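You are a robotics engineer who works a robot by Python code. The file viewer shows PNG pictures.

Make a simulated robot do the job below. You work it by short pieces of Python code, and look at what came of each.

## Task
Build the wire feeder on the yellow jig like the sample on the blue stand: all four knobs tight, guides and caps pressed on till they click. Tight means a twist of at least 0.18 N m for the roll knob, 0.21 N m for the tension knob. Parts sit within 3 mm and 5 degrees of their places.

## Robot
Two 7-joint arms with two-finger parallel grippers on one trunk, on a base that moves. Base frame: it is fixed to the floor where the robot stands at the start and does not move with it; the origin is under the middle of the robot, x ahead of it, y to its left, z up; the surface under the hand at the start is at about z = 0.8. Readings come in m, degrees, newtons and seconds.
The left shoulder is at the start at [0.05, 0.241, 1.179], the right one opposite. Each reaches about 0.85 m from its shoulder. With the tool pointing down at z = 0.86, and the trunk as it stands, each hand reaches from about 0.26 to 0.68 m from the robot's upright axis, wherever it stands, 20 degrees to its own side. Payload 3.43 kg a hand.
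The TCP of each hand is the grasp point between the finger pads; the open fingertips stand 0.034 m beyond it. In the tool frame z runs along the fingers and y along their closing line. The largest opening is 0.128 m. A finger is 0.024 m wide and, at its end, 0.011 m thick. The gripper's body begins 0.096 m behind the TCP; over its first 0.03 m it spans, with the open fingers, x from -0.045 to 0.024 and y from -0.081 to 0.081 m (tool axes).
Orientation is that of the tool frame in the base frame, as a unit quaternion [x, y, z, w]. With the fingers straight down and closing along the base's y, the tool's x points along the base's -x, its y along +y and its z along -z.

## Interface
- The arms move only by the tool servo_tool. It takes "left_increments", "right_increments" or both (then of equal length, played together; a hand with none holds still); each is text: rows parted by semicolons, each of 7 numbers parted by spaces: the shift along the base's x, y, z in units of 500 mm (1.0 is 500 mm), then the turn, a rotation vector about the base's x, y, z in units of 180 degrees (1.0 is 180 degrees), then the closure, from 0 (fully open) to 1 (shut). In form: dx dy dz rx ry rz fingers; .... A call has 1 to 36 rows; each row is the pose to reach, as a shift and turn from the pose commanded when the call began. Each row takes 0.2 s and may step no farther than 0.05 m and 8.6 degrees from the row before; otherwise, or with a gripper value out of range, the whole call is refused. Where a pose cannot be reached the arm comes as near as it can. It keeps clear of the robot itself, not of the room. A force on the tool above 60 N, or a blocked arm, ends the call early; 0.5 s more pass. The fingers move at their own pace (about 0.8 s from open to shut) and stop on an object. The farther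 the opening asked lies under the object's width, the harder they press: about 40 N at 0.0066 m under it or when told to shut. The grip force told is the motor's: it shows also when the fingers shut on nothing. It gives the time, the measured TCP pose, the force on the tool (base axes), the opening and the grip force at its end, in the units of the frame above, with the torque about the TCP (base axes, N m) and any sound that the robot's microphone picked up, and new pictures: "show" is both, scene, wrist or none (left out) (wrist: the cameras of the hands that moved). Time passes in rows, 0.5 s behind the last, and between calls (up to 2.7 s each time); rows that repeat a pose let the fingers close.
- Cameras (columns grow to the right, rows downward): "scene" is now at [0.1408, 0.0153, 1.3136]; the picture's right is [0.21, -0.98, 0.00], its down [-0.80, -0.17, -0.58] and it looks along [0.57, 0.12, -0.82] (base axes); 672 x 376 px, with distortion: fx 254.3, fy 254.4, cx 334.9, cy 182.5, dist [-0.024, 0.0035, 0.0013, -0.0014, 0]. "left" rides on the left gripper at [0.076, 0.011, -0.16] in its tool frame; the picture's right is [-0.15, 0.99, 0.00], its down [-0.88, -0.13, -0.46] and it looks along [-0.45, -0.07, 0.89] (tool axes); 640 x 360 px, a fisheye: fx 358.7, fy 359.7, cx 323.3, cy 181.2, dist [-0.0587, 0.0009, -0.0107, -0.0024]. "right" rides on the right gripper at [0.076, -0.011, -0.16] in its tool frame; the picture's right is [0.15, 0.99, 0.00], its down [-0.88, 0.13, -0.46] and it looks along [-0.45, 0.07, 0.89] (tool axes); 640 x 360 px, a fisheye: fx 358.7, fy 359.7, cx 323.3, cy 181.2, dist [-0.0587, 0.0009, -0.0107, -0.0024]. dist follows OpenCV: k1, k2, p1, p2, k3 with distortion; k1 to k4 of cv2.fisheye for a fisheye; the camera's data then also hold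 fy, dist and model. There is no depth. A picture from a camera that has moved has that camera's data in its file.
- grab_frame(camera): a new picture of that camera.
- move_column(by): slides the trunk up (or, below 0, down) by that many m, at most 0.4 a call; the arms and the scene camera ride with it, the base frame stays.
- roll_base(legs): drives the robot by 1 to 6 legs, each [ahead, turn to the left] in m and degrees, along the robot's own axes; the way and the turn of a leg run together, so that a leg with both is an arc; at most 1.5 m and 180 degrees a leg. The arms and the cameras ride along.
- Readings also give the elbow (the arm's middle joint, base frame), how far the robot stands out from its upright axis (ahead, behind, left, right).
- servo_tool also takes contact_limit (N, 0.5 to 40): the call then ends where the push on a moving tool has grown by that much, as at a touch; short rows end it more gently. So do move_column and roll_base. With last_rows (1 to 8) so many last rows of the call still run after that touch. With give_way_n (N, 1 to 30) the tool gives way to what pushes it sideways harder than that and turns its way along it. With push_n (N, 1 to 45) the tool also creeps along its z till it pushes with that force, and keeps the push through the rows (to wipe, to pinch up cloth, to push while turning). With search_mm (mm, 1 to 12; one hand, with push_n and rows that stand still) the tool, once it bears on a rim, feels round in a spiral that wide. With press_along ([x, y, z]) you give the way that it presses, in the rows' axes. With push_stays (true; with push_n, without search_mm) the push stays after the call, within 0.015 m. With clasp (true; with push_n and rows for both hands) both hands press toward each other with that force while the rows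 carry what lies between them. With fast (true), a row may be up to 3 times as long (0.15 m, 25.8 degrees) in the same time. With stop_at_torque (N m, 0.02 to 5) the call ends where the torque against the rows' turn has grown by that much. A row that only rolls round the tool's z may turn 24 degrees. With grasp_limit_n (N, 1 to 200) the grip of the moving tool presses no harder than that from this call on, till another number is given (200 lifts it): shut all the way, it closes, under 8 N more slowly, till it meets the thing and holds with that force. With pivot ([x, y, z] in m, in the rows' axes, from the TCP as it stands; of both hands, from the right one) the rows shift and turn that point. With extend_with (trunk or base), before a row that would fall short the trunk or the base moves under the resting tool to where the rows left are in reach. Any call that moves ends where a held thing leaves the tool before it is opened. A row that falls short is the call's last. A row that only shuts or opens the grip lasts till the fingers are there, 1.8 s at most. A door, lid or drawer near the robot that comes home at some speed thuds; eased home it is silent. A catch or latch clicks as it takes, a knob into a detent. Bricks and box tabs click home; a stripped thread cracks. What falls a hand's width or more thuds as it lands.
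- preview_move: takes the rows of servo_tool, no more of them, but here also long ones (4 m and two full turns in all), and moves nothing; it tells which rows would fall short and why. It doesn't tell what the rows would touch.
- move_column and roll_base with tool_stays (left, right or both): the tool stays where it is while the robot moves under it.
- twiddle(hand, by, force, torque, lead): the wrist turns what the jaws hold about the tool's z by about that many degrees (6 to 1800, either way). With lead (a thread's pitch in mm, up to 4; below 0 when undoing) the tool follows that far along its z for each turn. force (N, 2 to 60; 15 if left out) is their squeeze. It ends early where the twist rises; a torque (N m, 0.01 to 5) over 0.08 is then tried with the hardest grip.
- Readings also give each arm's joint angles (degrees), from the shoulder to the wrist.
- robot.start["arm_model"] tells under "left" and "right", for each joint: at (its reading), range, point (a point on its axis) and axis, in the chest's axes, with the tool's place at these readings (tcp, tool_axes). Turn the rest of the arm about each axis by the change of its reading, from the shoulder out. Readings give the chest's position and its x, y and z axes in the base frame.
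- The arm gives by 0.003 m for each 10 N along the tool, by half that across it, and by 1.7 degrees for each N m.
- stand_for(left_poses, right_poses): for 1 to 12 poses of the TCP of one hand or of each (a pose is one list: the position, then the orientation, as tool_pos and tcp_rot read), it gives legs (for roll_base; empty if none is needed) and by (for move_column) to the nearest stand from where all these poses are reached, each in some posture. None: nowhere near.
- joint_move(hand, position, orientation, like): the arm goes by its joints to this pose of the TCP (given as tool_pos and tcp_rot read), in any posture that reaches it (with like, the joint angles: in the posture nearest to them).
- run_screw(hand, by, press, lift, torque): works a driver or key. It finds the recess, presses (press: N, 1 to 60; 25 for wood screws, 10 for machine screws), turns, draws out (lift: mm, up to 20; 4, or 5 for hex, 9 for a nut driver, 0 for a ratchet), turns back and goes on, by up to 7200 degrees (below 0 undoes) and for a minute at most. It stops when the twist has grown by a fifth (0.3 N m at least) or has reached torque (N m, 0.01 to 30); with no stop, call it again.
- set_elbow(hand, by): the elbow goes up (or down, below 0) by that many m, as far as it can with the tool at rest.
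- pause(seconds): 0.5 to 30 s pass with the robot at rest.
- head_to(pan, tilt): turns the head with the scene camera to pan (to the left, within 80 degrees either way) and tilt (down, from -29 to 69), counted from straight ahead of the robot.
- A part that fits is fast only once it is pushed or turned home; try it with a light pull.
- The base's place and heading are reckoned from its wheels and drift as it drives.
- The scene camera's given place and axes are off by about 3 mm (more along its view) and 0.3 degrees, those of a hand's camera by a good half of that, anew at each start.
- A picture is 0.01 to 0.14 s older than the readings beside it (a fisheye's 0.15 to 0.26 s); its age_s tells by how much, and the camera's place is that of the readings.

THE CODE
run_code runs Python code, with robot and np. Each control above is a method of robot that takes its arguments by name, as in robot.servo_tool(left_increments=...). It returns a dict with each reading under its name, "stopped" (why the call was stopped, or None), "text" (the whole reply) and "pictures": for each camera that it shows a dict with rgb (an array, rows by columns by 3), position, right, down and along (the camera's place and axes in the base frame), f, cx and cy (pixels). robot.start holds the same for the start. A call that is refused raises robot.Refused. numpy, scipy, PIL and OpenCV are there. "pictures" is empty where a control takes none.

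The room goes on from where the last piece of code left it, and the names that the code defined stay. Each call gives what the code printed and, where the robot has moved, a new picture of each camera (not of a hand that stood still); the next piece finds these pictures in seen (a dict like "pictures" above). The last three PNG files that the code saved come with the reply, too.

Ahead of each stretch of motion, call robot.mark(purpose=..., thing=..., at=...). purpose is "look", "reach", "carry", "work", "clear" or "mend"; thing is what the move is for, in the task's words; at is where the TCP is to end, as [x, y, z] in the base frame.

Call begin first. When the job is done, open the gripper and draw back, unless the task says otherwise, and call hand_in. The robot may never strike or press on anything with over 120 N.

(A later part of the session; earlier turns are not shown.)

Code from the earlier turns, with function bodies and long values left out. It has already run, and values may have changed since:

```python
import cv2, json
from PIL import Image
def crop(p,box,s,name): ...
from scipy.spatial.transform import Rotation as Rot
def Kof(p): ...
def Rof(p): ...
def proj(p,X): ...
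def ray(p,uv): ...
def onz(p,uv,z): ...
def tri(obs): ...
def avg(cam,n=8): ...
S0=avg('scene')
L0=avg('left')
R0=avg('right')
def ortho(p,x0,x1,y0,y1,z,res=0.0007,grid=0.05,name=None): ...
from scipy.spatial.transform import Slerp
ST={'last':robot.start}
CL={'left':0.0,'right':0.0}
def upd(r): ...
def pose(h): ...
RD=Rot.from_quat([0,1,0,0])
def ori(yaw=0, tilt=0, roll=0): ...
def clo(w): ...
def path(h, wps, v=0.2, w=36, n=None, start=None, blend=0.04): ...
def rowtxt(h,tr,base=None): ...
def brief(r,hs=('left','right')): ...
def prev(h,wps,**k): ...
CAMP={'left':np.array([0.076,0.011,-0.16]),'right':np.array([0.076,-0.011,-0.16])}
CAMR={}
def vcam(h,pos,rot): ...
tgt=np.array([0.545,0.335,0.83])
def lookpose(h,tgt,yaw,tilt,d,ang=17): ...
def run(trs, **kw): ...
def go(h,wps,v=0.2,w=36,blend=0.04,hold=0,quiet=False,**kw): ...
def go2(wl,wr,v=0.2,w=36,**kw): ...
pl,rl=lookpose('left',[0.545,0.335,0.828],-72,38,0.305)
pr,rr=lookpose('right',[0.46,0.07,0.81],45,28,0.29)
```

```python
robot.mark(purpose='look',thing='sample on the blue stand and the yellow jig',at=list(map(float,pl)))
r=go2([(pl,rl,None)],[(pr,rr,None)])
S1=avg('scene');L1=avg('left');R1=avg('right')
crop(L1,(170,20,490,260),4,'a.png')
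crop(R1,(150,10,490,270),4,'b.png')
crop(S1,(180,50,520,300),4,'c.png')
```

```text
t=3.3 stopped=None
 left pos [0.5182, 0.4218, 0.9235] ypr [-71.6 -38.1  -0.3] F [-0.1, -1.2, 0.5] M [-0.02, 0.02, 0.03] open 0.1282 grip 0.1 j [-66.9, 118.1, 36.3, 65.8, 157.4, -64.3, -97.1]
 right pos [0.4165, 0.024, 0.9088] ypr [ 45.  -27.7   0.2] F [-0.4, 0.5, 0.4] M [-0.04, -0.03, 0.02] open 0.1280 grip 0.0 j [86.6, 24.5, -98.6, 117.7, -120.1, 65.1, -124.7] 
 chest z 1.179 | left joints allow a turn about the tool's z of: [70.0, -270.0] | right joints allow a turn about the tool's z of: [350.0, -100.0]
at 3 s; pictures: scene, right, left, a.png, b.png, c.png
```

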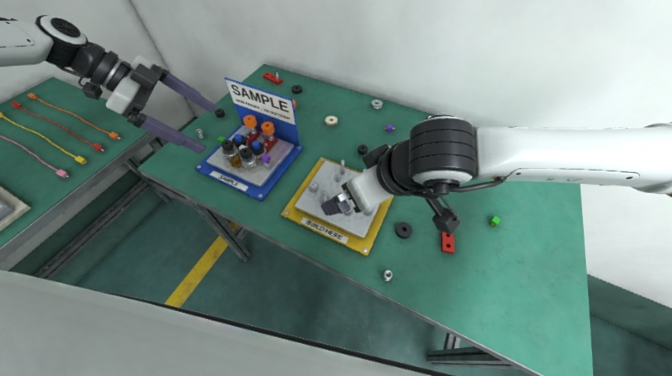

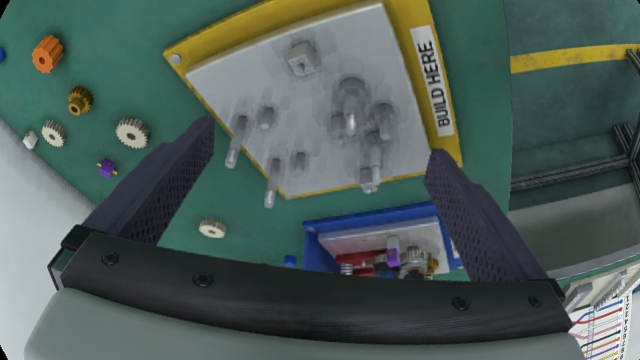

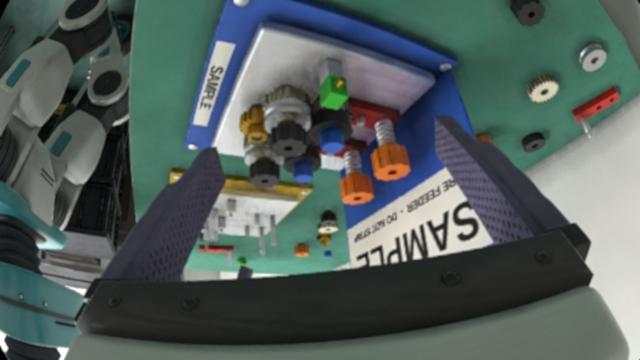

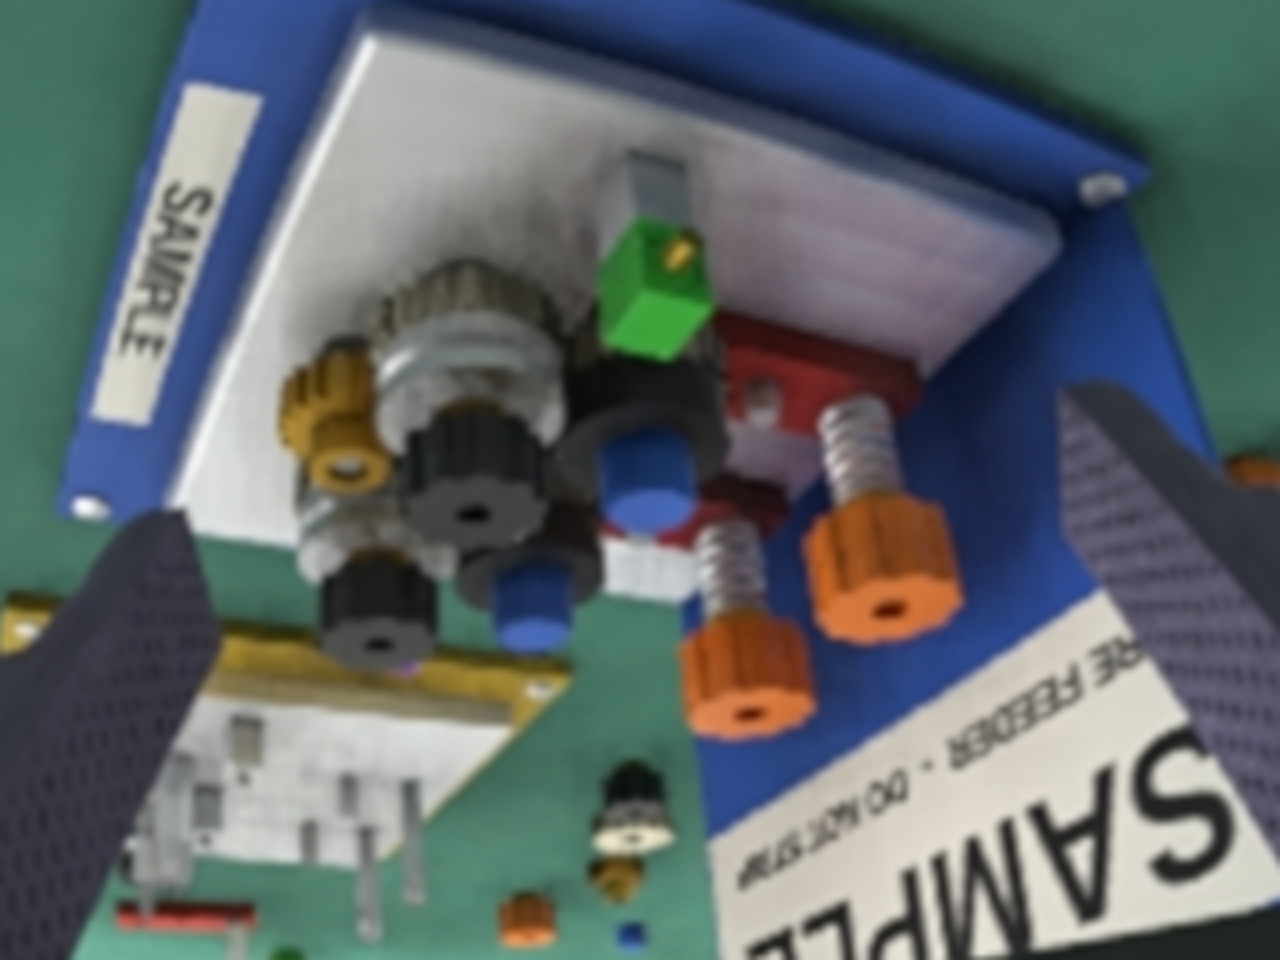

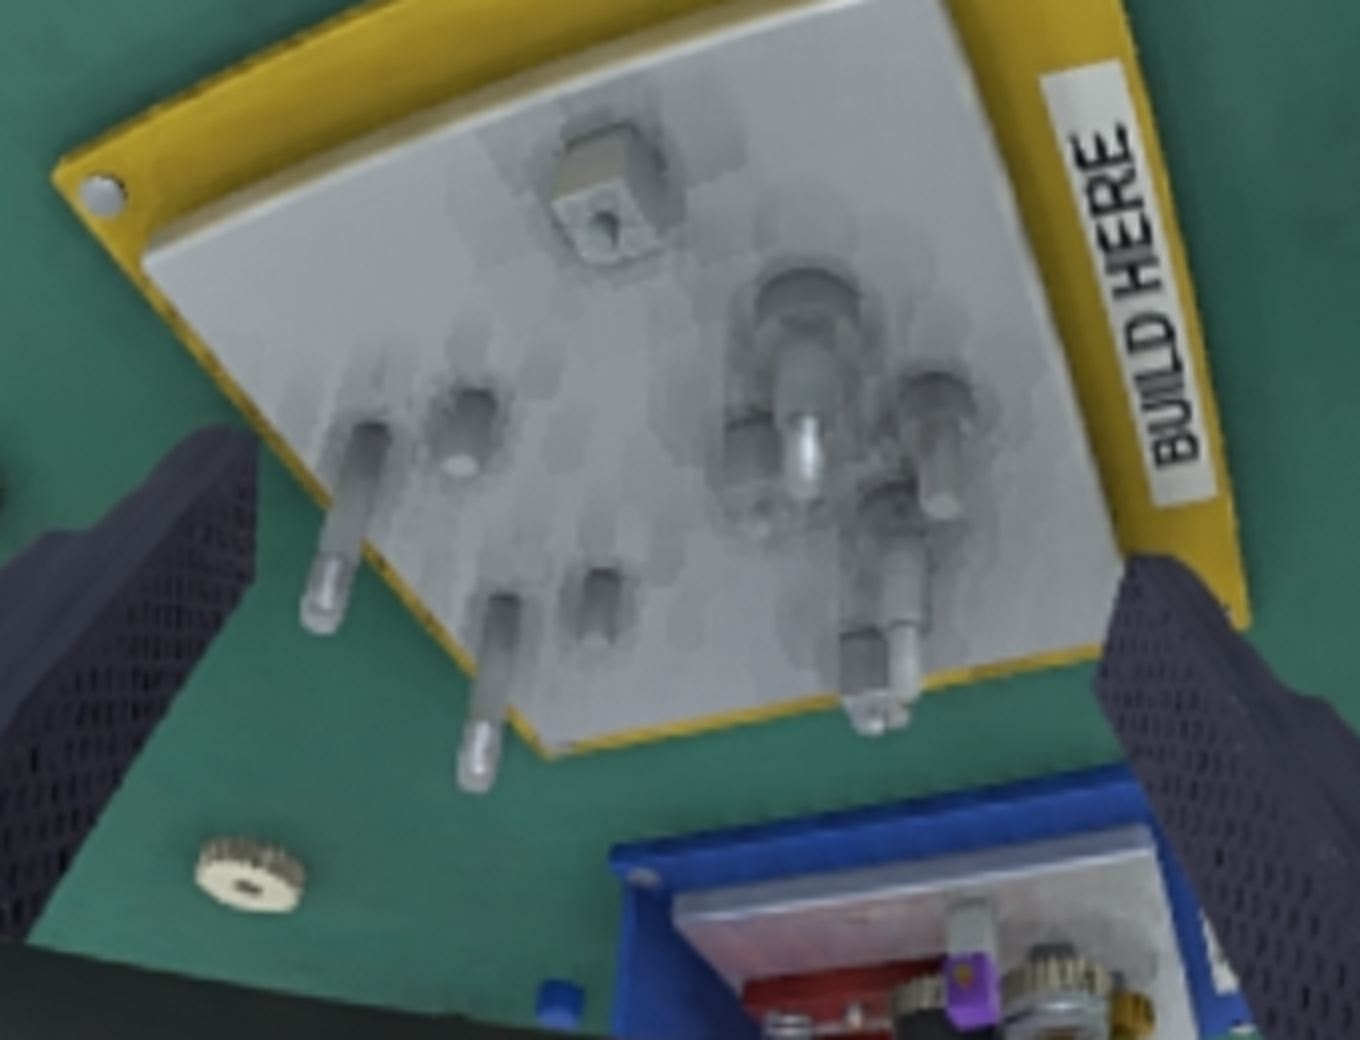

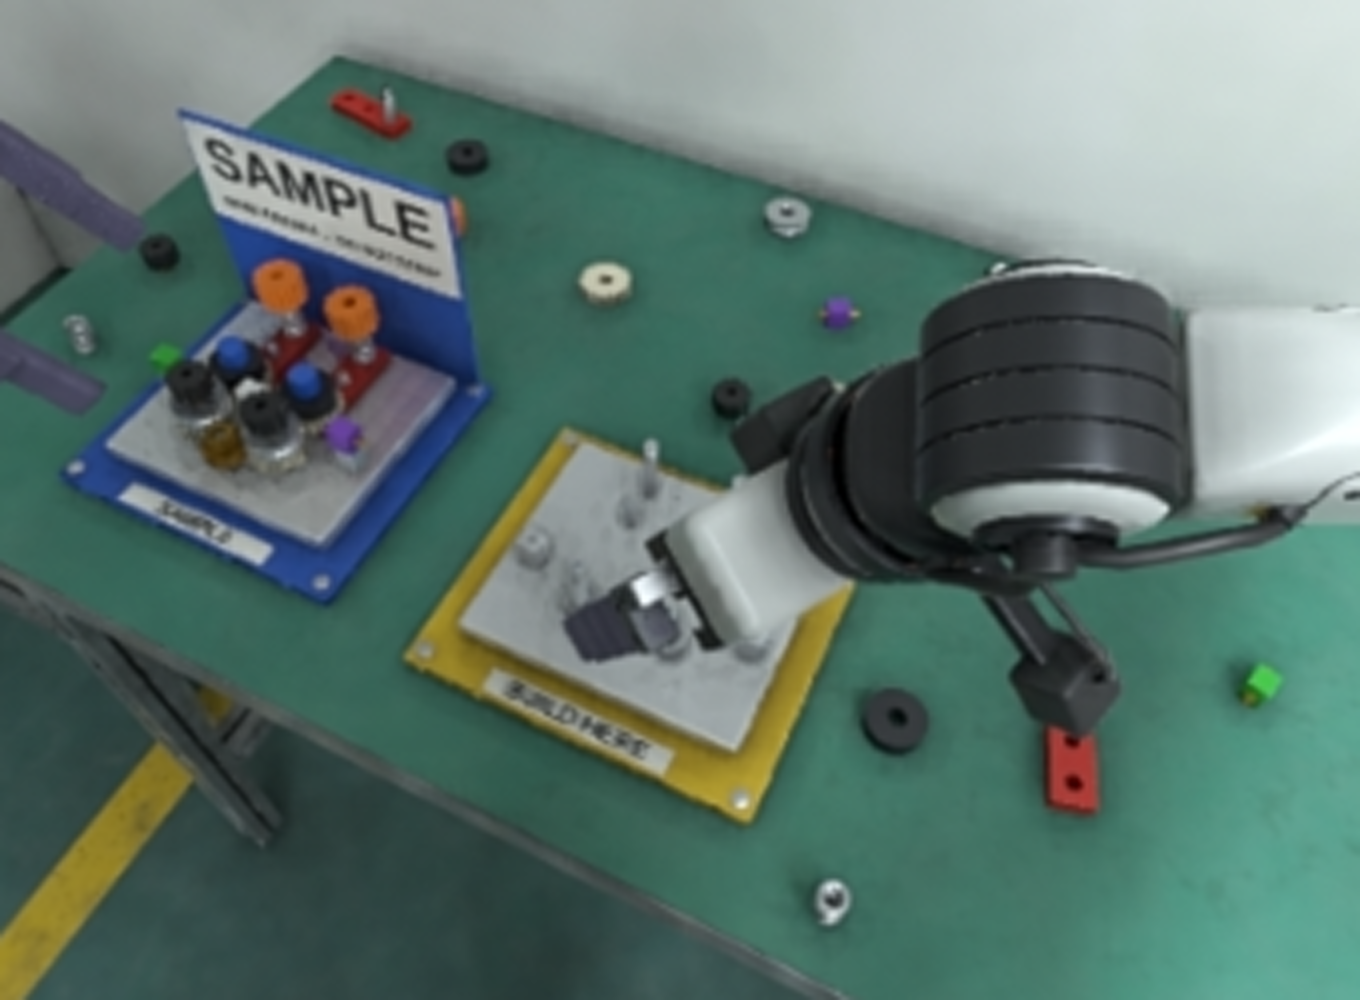

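```python
def sharp(im,s=1.2,a=1.0,g=1.0):
    f=im.astype(np.float32);b=cv2.GaussianBlur(f,(0,0),s)
    f=np.clip(f+a*(f-b),0,255)
    return (255*(f/255)**g).astype(np.uint8)
def view(p,box,s,name,a=0.8,g=1.0,pts=None,rot=False,ticks=10):
    x0,y0,x1,y1=[int(b) for b in box]
    im=sharp(p['rgb'],1.2,a,g)
    M=np.array([[s,0,-x0*s],[0,s,-y0*s]],float)
    c=cv2.warpAffine(im,M,(int((x1-x0)*s),int((y1-y0)*s)),flags=cv2.INTER_CUBIC)
    if pts is not None:
        for q in pts:
            q=np.atleast_2d(q);q=(q-[x0,y0])*s
            if len(q)==1: cv2.drawMarker(c,tuple(int(round(t)) for t in q[0]),(255,0,255),0,9,1)
            else: cv2.polylines(c,[np.round(q*16).astype(np.int32)],False,(255,0,255),1,cv2.LINE_AA,4)
    if rot: c=np.ascontiguousarray(c[::-1,::-1])
    elif ticks:
        for x in range(-(-x0//ticks)*ticks,x1,ticks):
            cv2.line(c,(int((x-x0)*s),0),(int((x-x0)*s),6),(255,255,0),1)
            if x%(2*ticks)==0: cv2.putText(c,str(x),(int((x-x0)*s)-10,18),0,0.38,(255,255,0),1)
        for y in range(-(-y0//ticks)*ticks,y1,ticks):
            cv2.line(c,(0,int((y-y0)*s)),(6,int((y-y0)*s)),(255,255,0),1)
            if y%(2*ticks)==0: cv2.putText(c,str(y),(8,int((y-y0)*s)+4),0,0.38,(255,255,0),1)
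    if name: Image.fromarray(c).save(name)
    return c
view(L1,(230,50,420,215),7,'a.png',g=0.7,rot=True)
view(L1,(460,0,640,170),6,'b.png')
view(R1,(290,210,450,285),8,'c.png',g=0.7,rot=True)
```

```text
at 3 s; pictures: a.png, b.png, c.png
```

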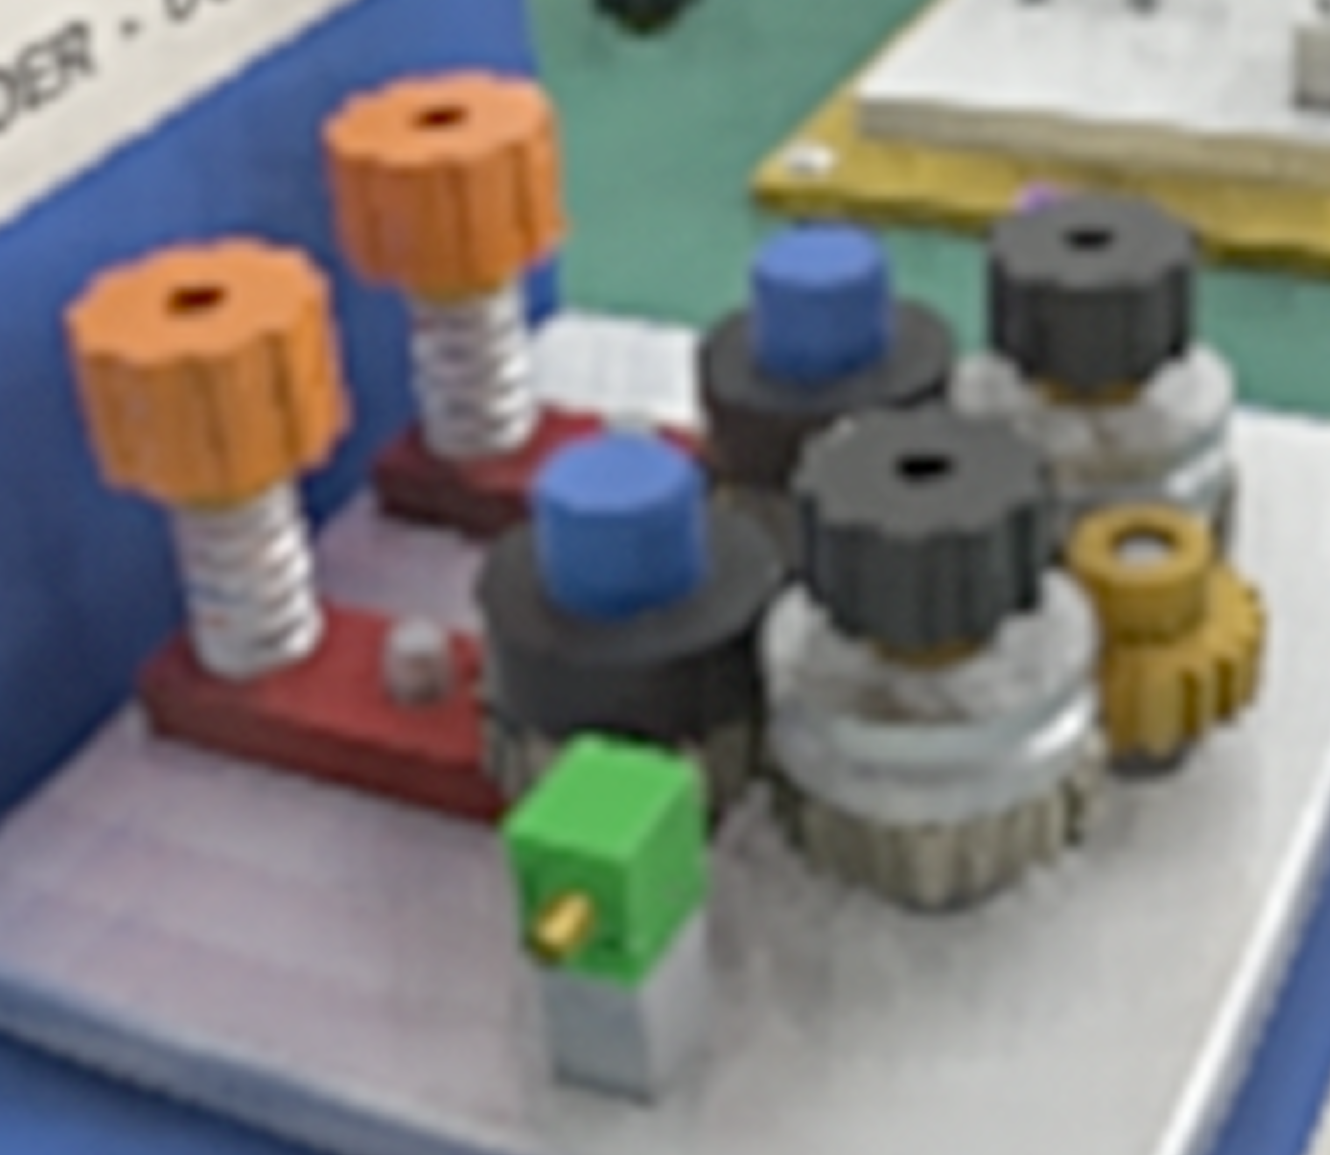

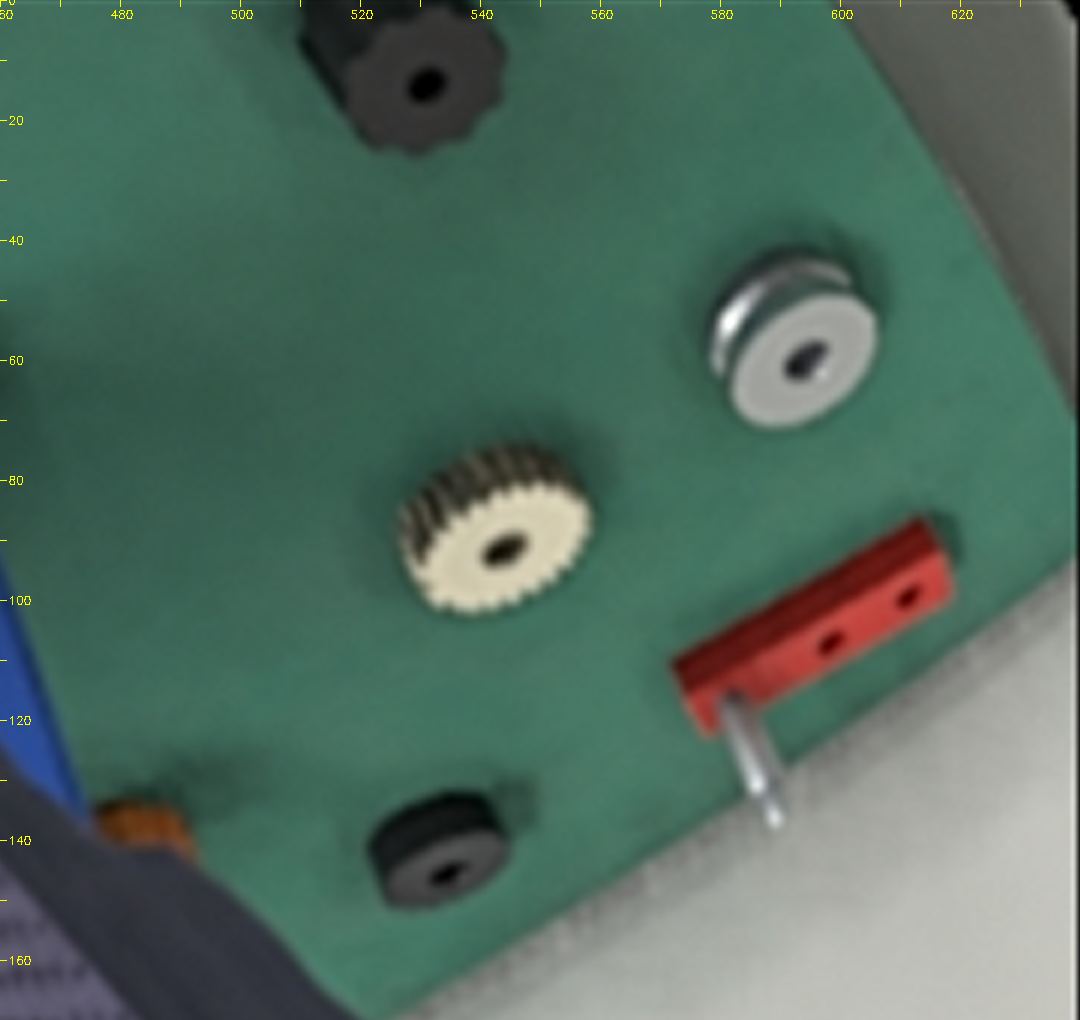

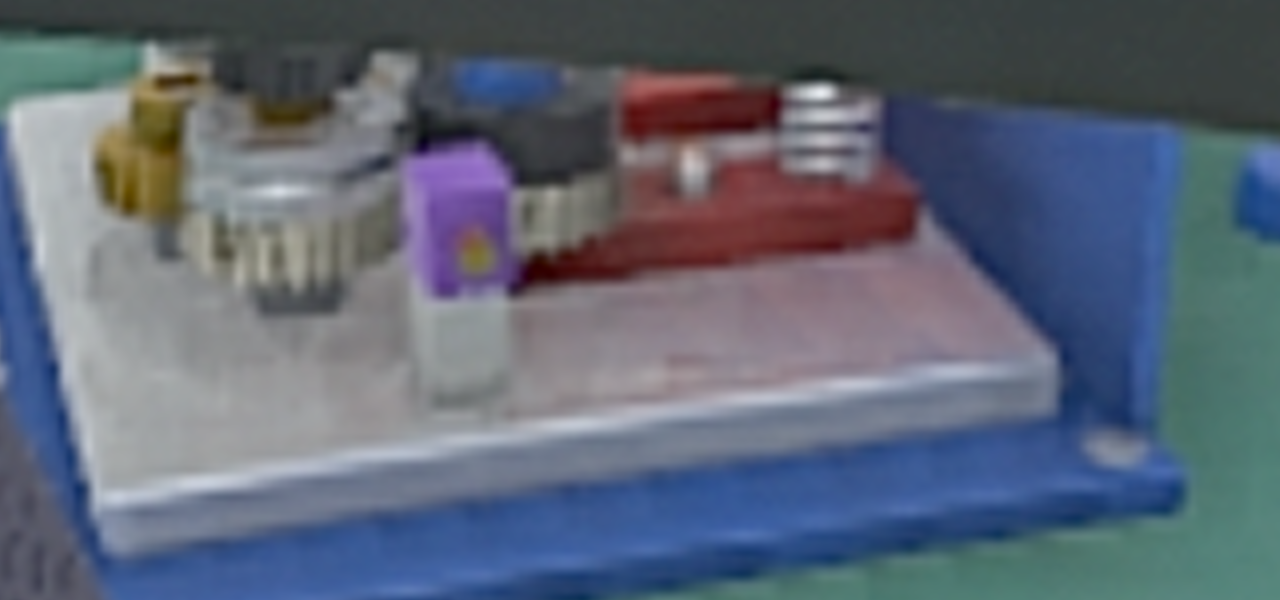

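```python
view(L1,(0,0,220,360),3,'a.png',g=0.7,rot=True)
view(R1,(0,20,170,190),7,'b.png')
view(R1,(200,20,420,220),6,'c.png',g=1.2)
```

```text
at 3 s; pictures: a.png, b.png, c.png
```

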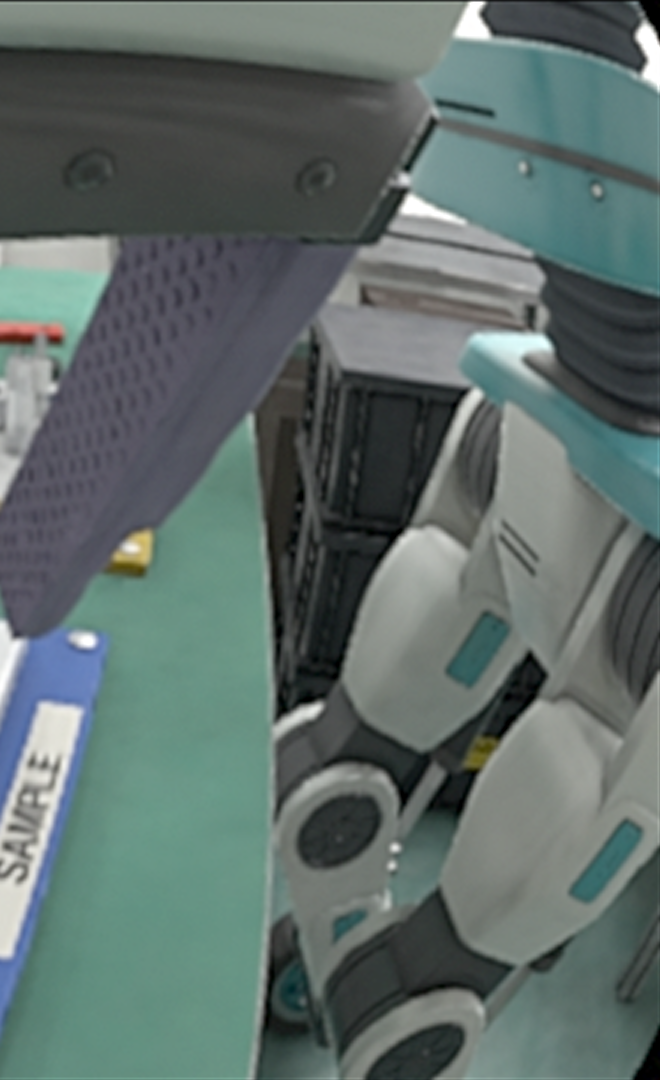

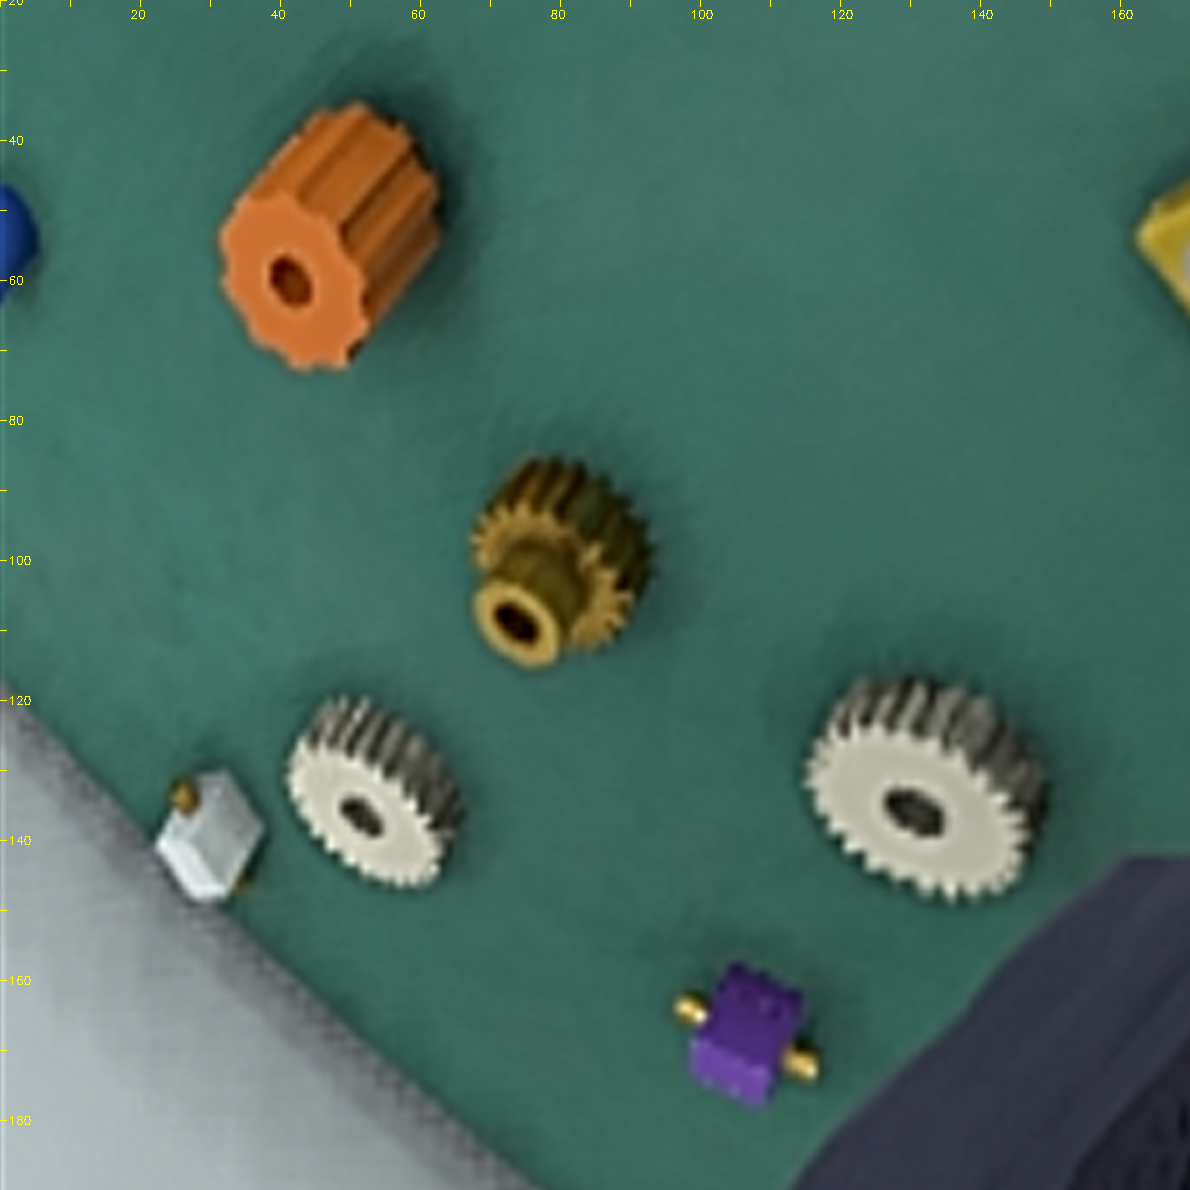

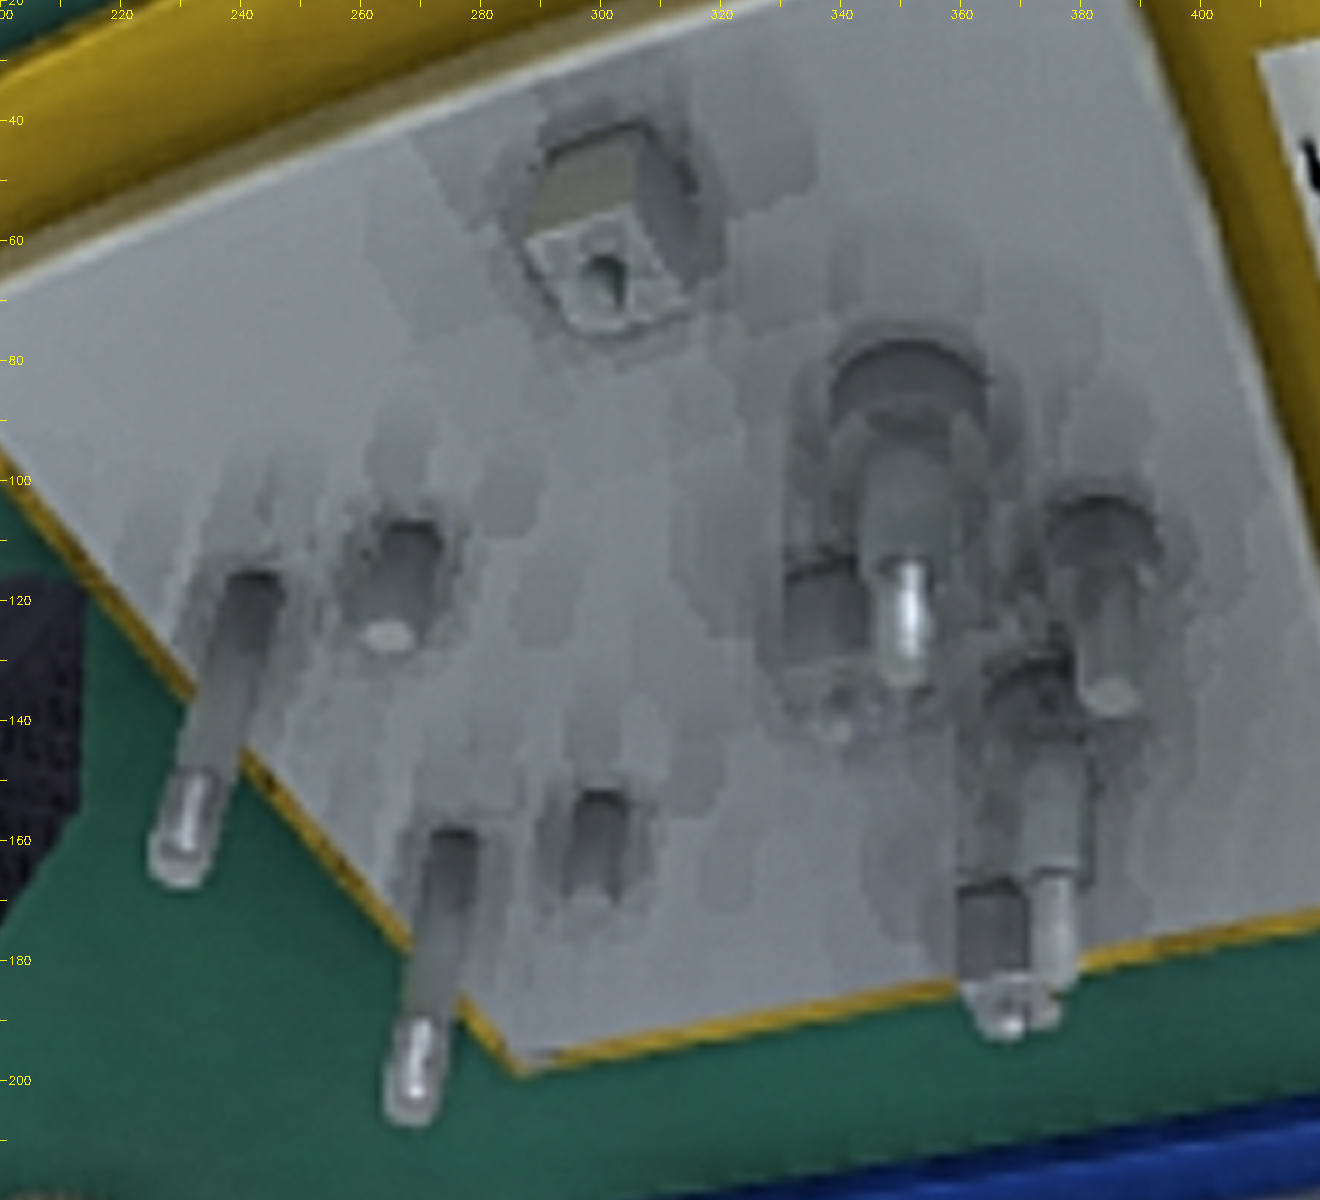

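```python
view(R0,(265,75,445,235),7,'a.png',g=1.2)
view(L0,(55,105,195,240),8,'b.png',g=1.5)
view(S0,(275,150,405,260),9,'c.png',g=1.2)
```

```text
at 3 s; pictures: a.png, b.png, c.png
```

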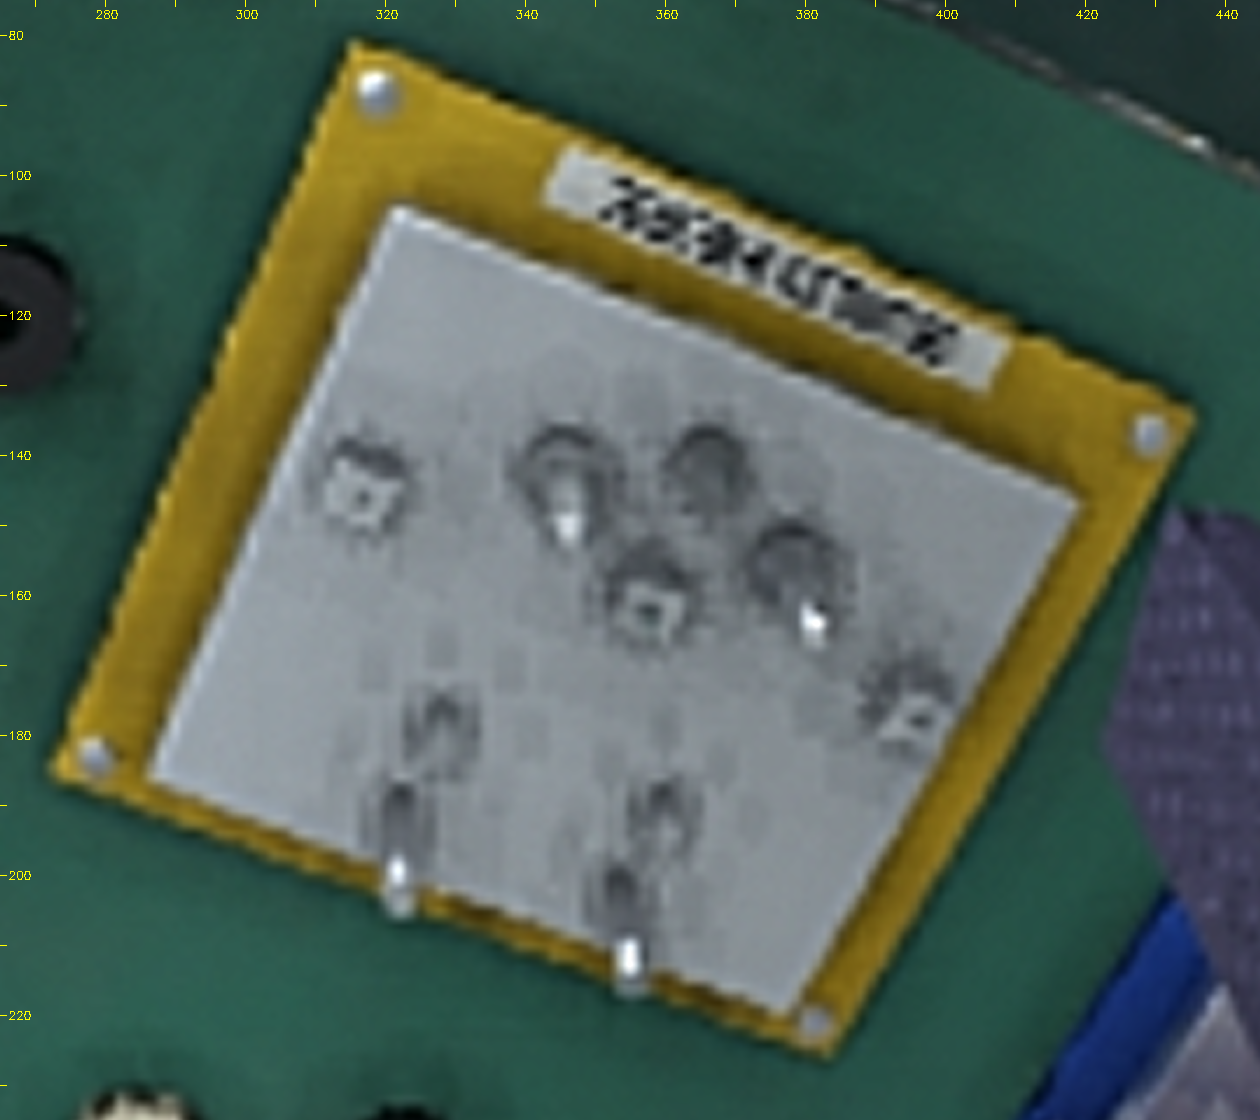

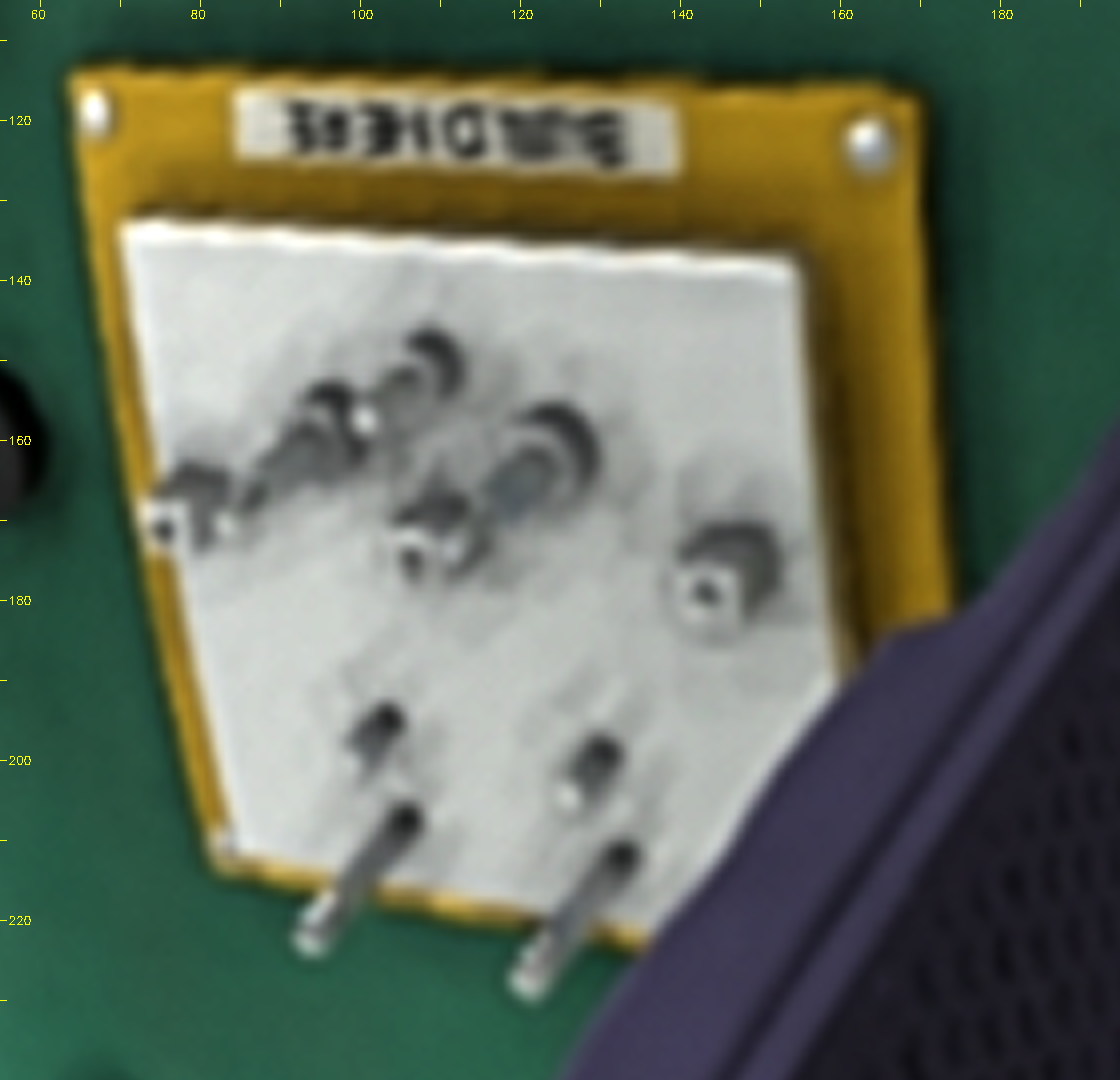

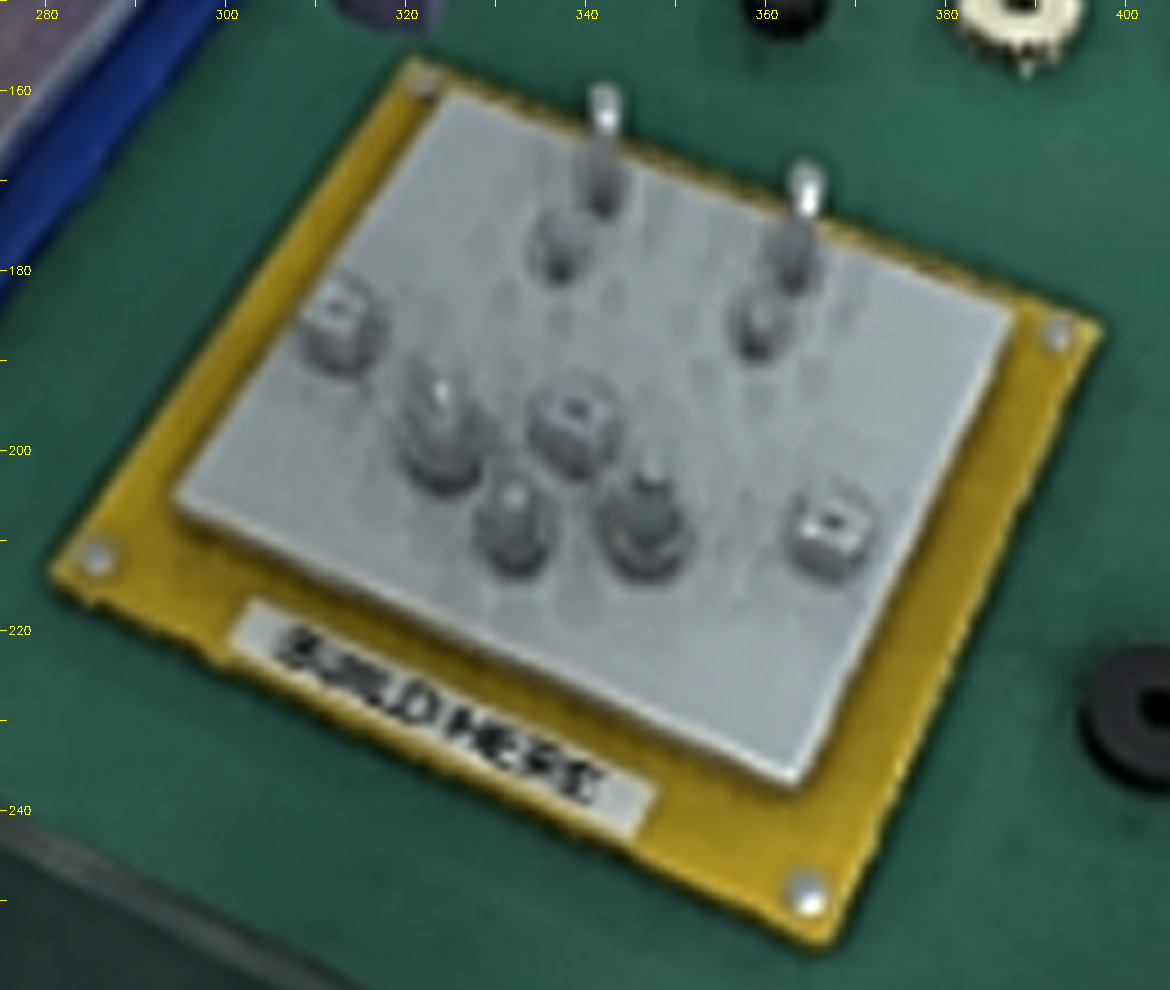

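```python
view(R1,(150,0,480,220),4,'a.png',g=1.1)
view(L1,(160,150,350,280),7,'b.png')
view(S1,(190,60,520,290),4,'c.png')
```

```text
at 3 s; pictures: a.png, b.png, c.png
```

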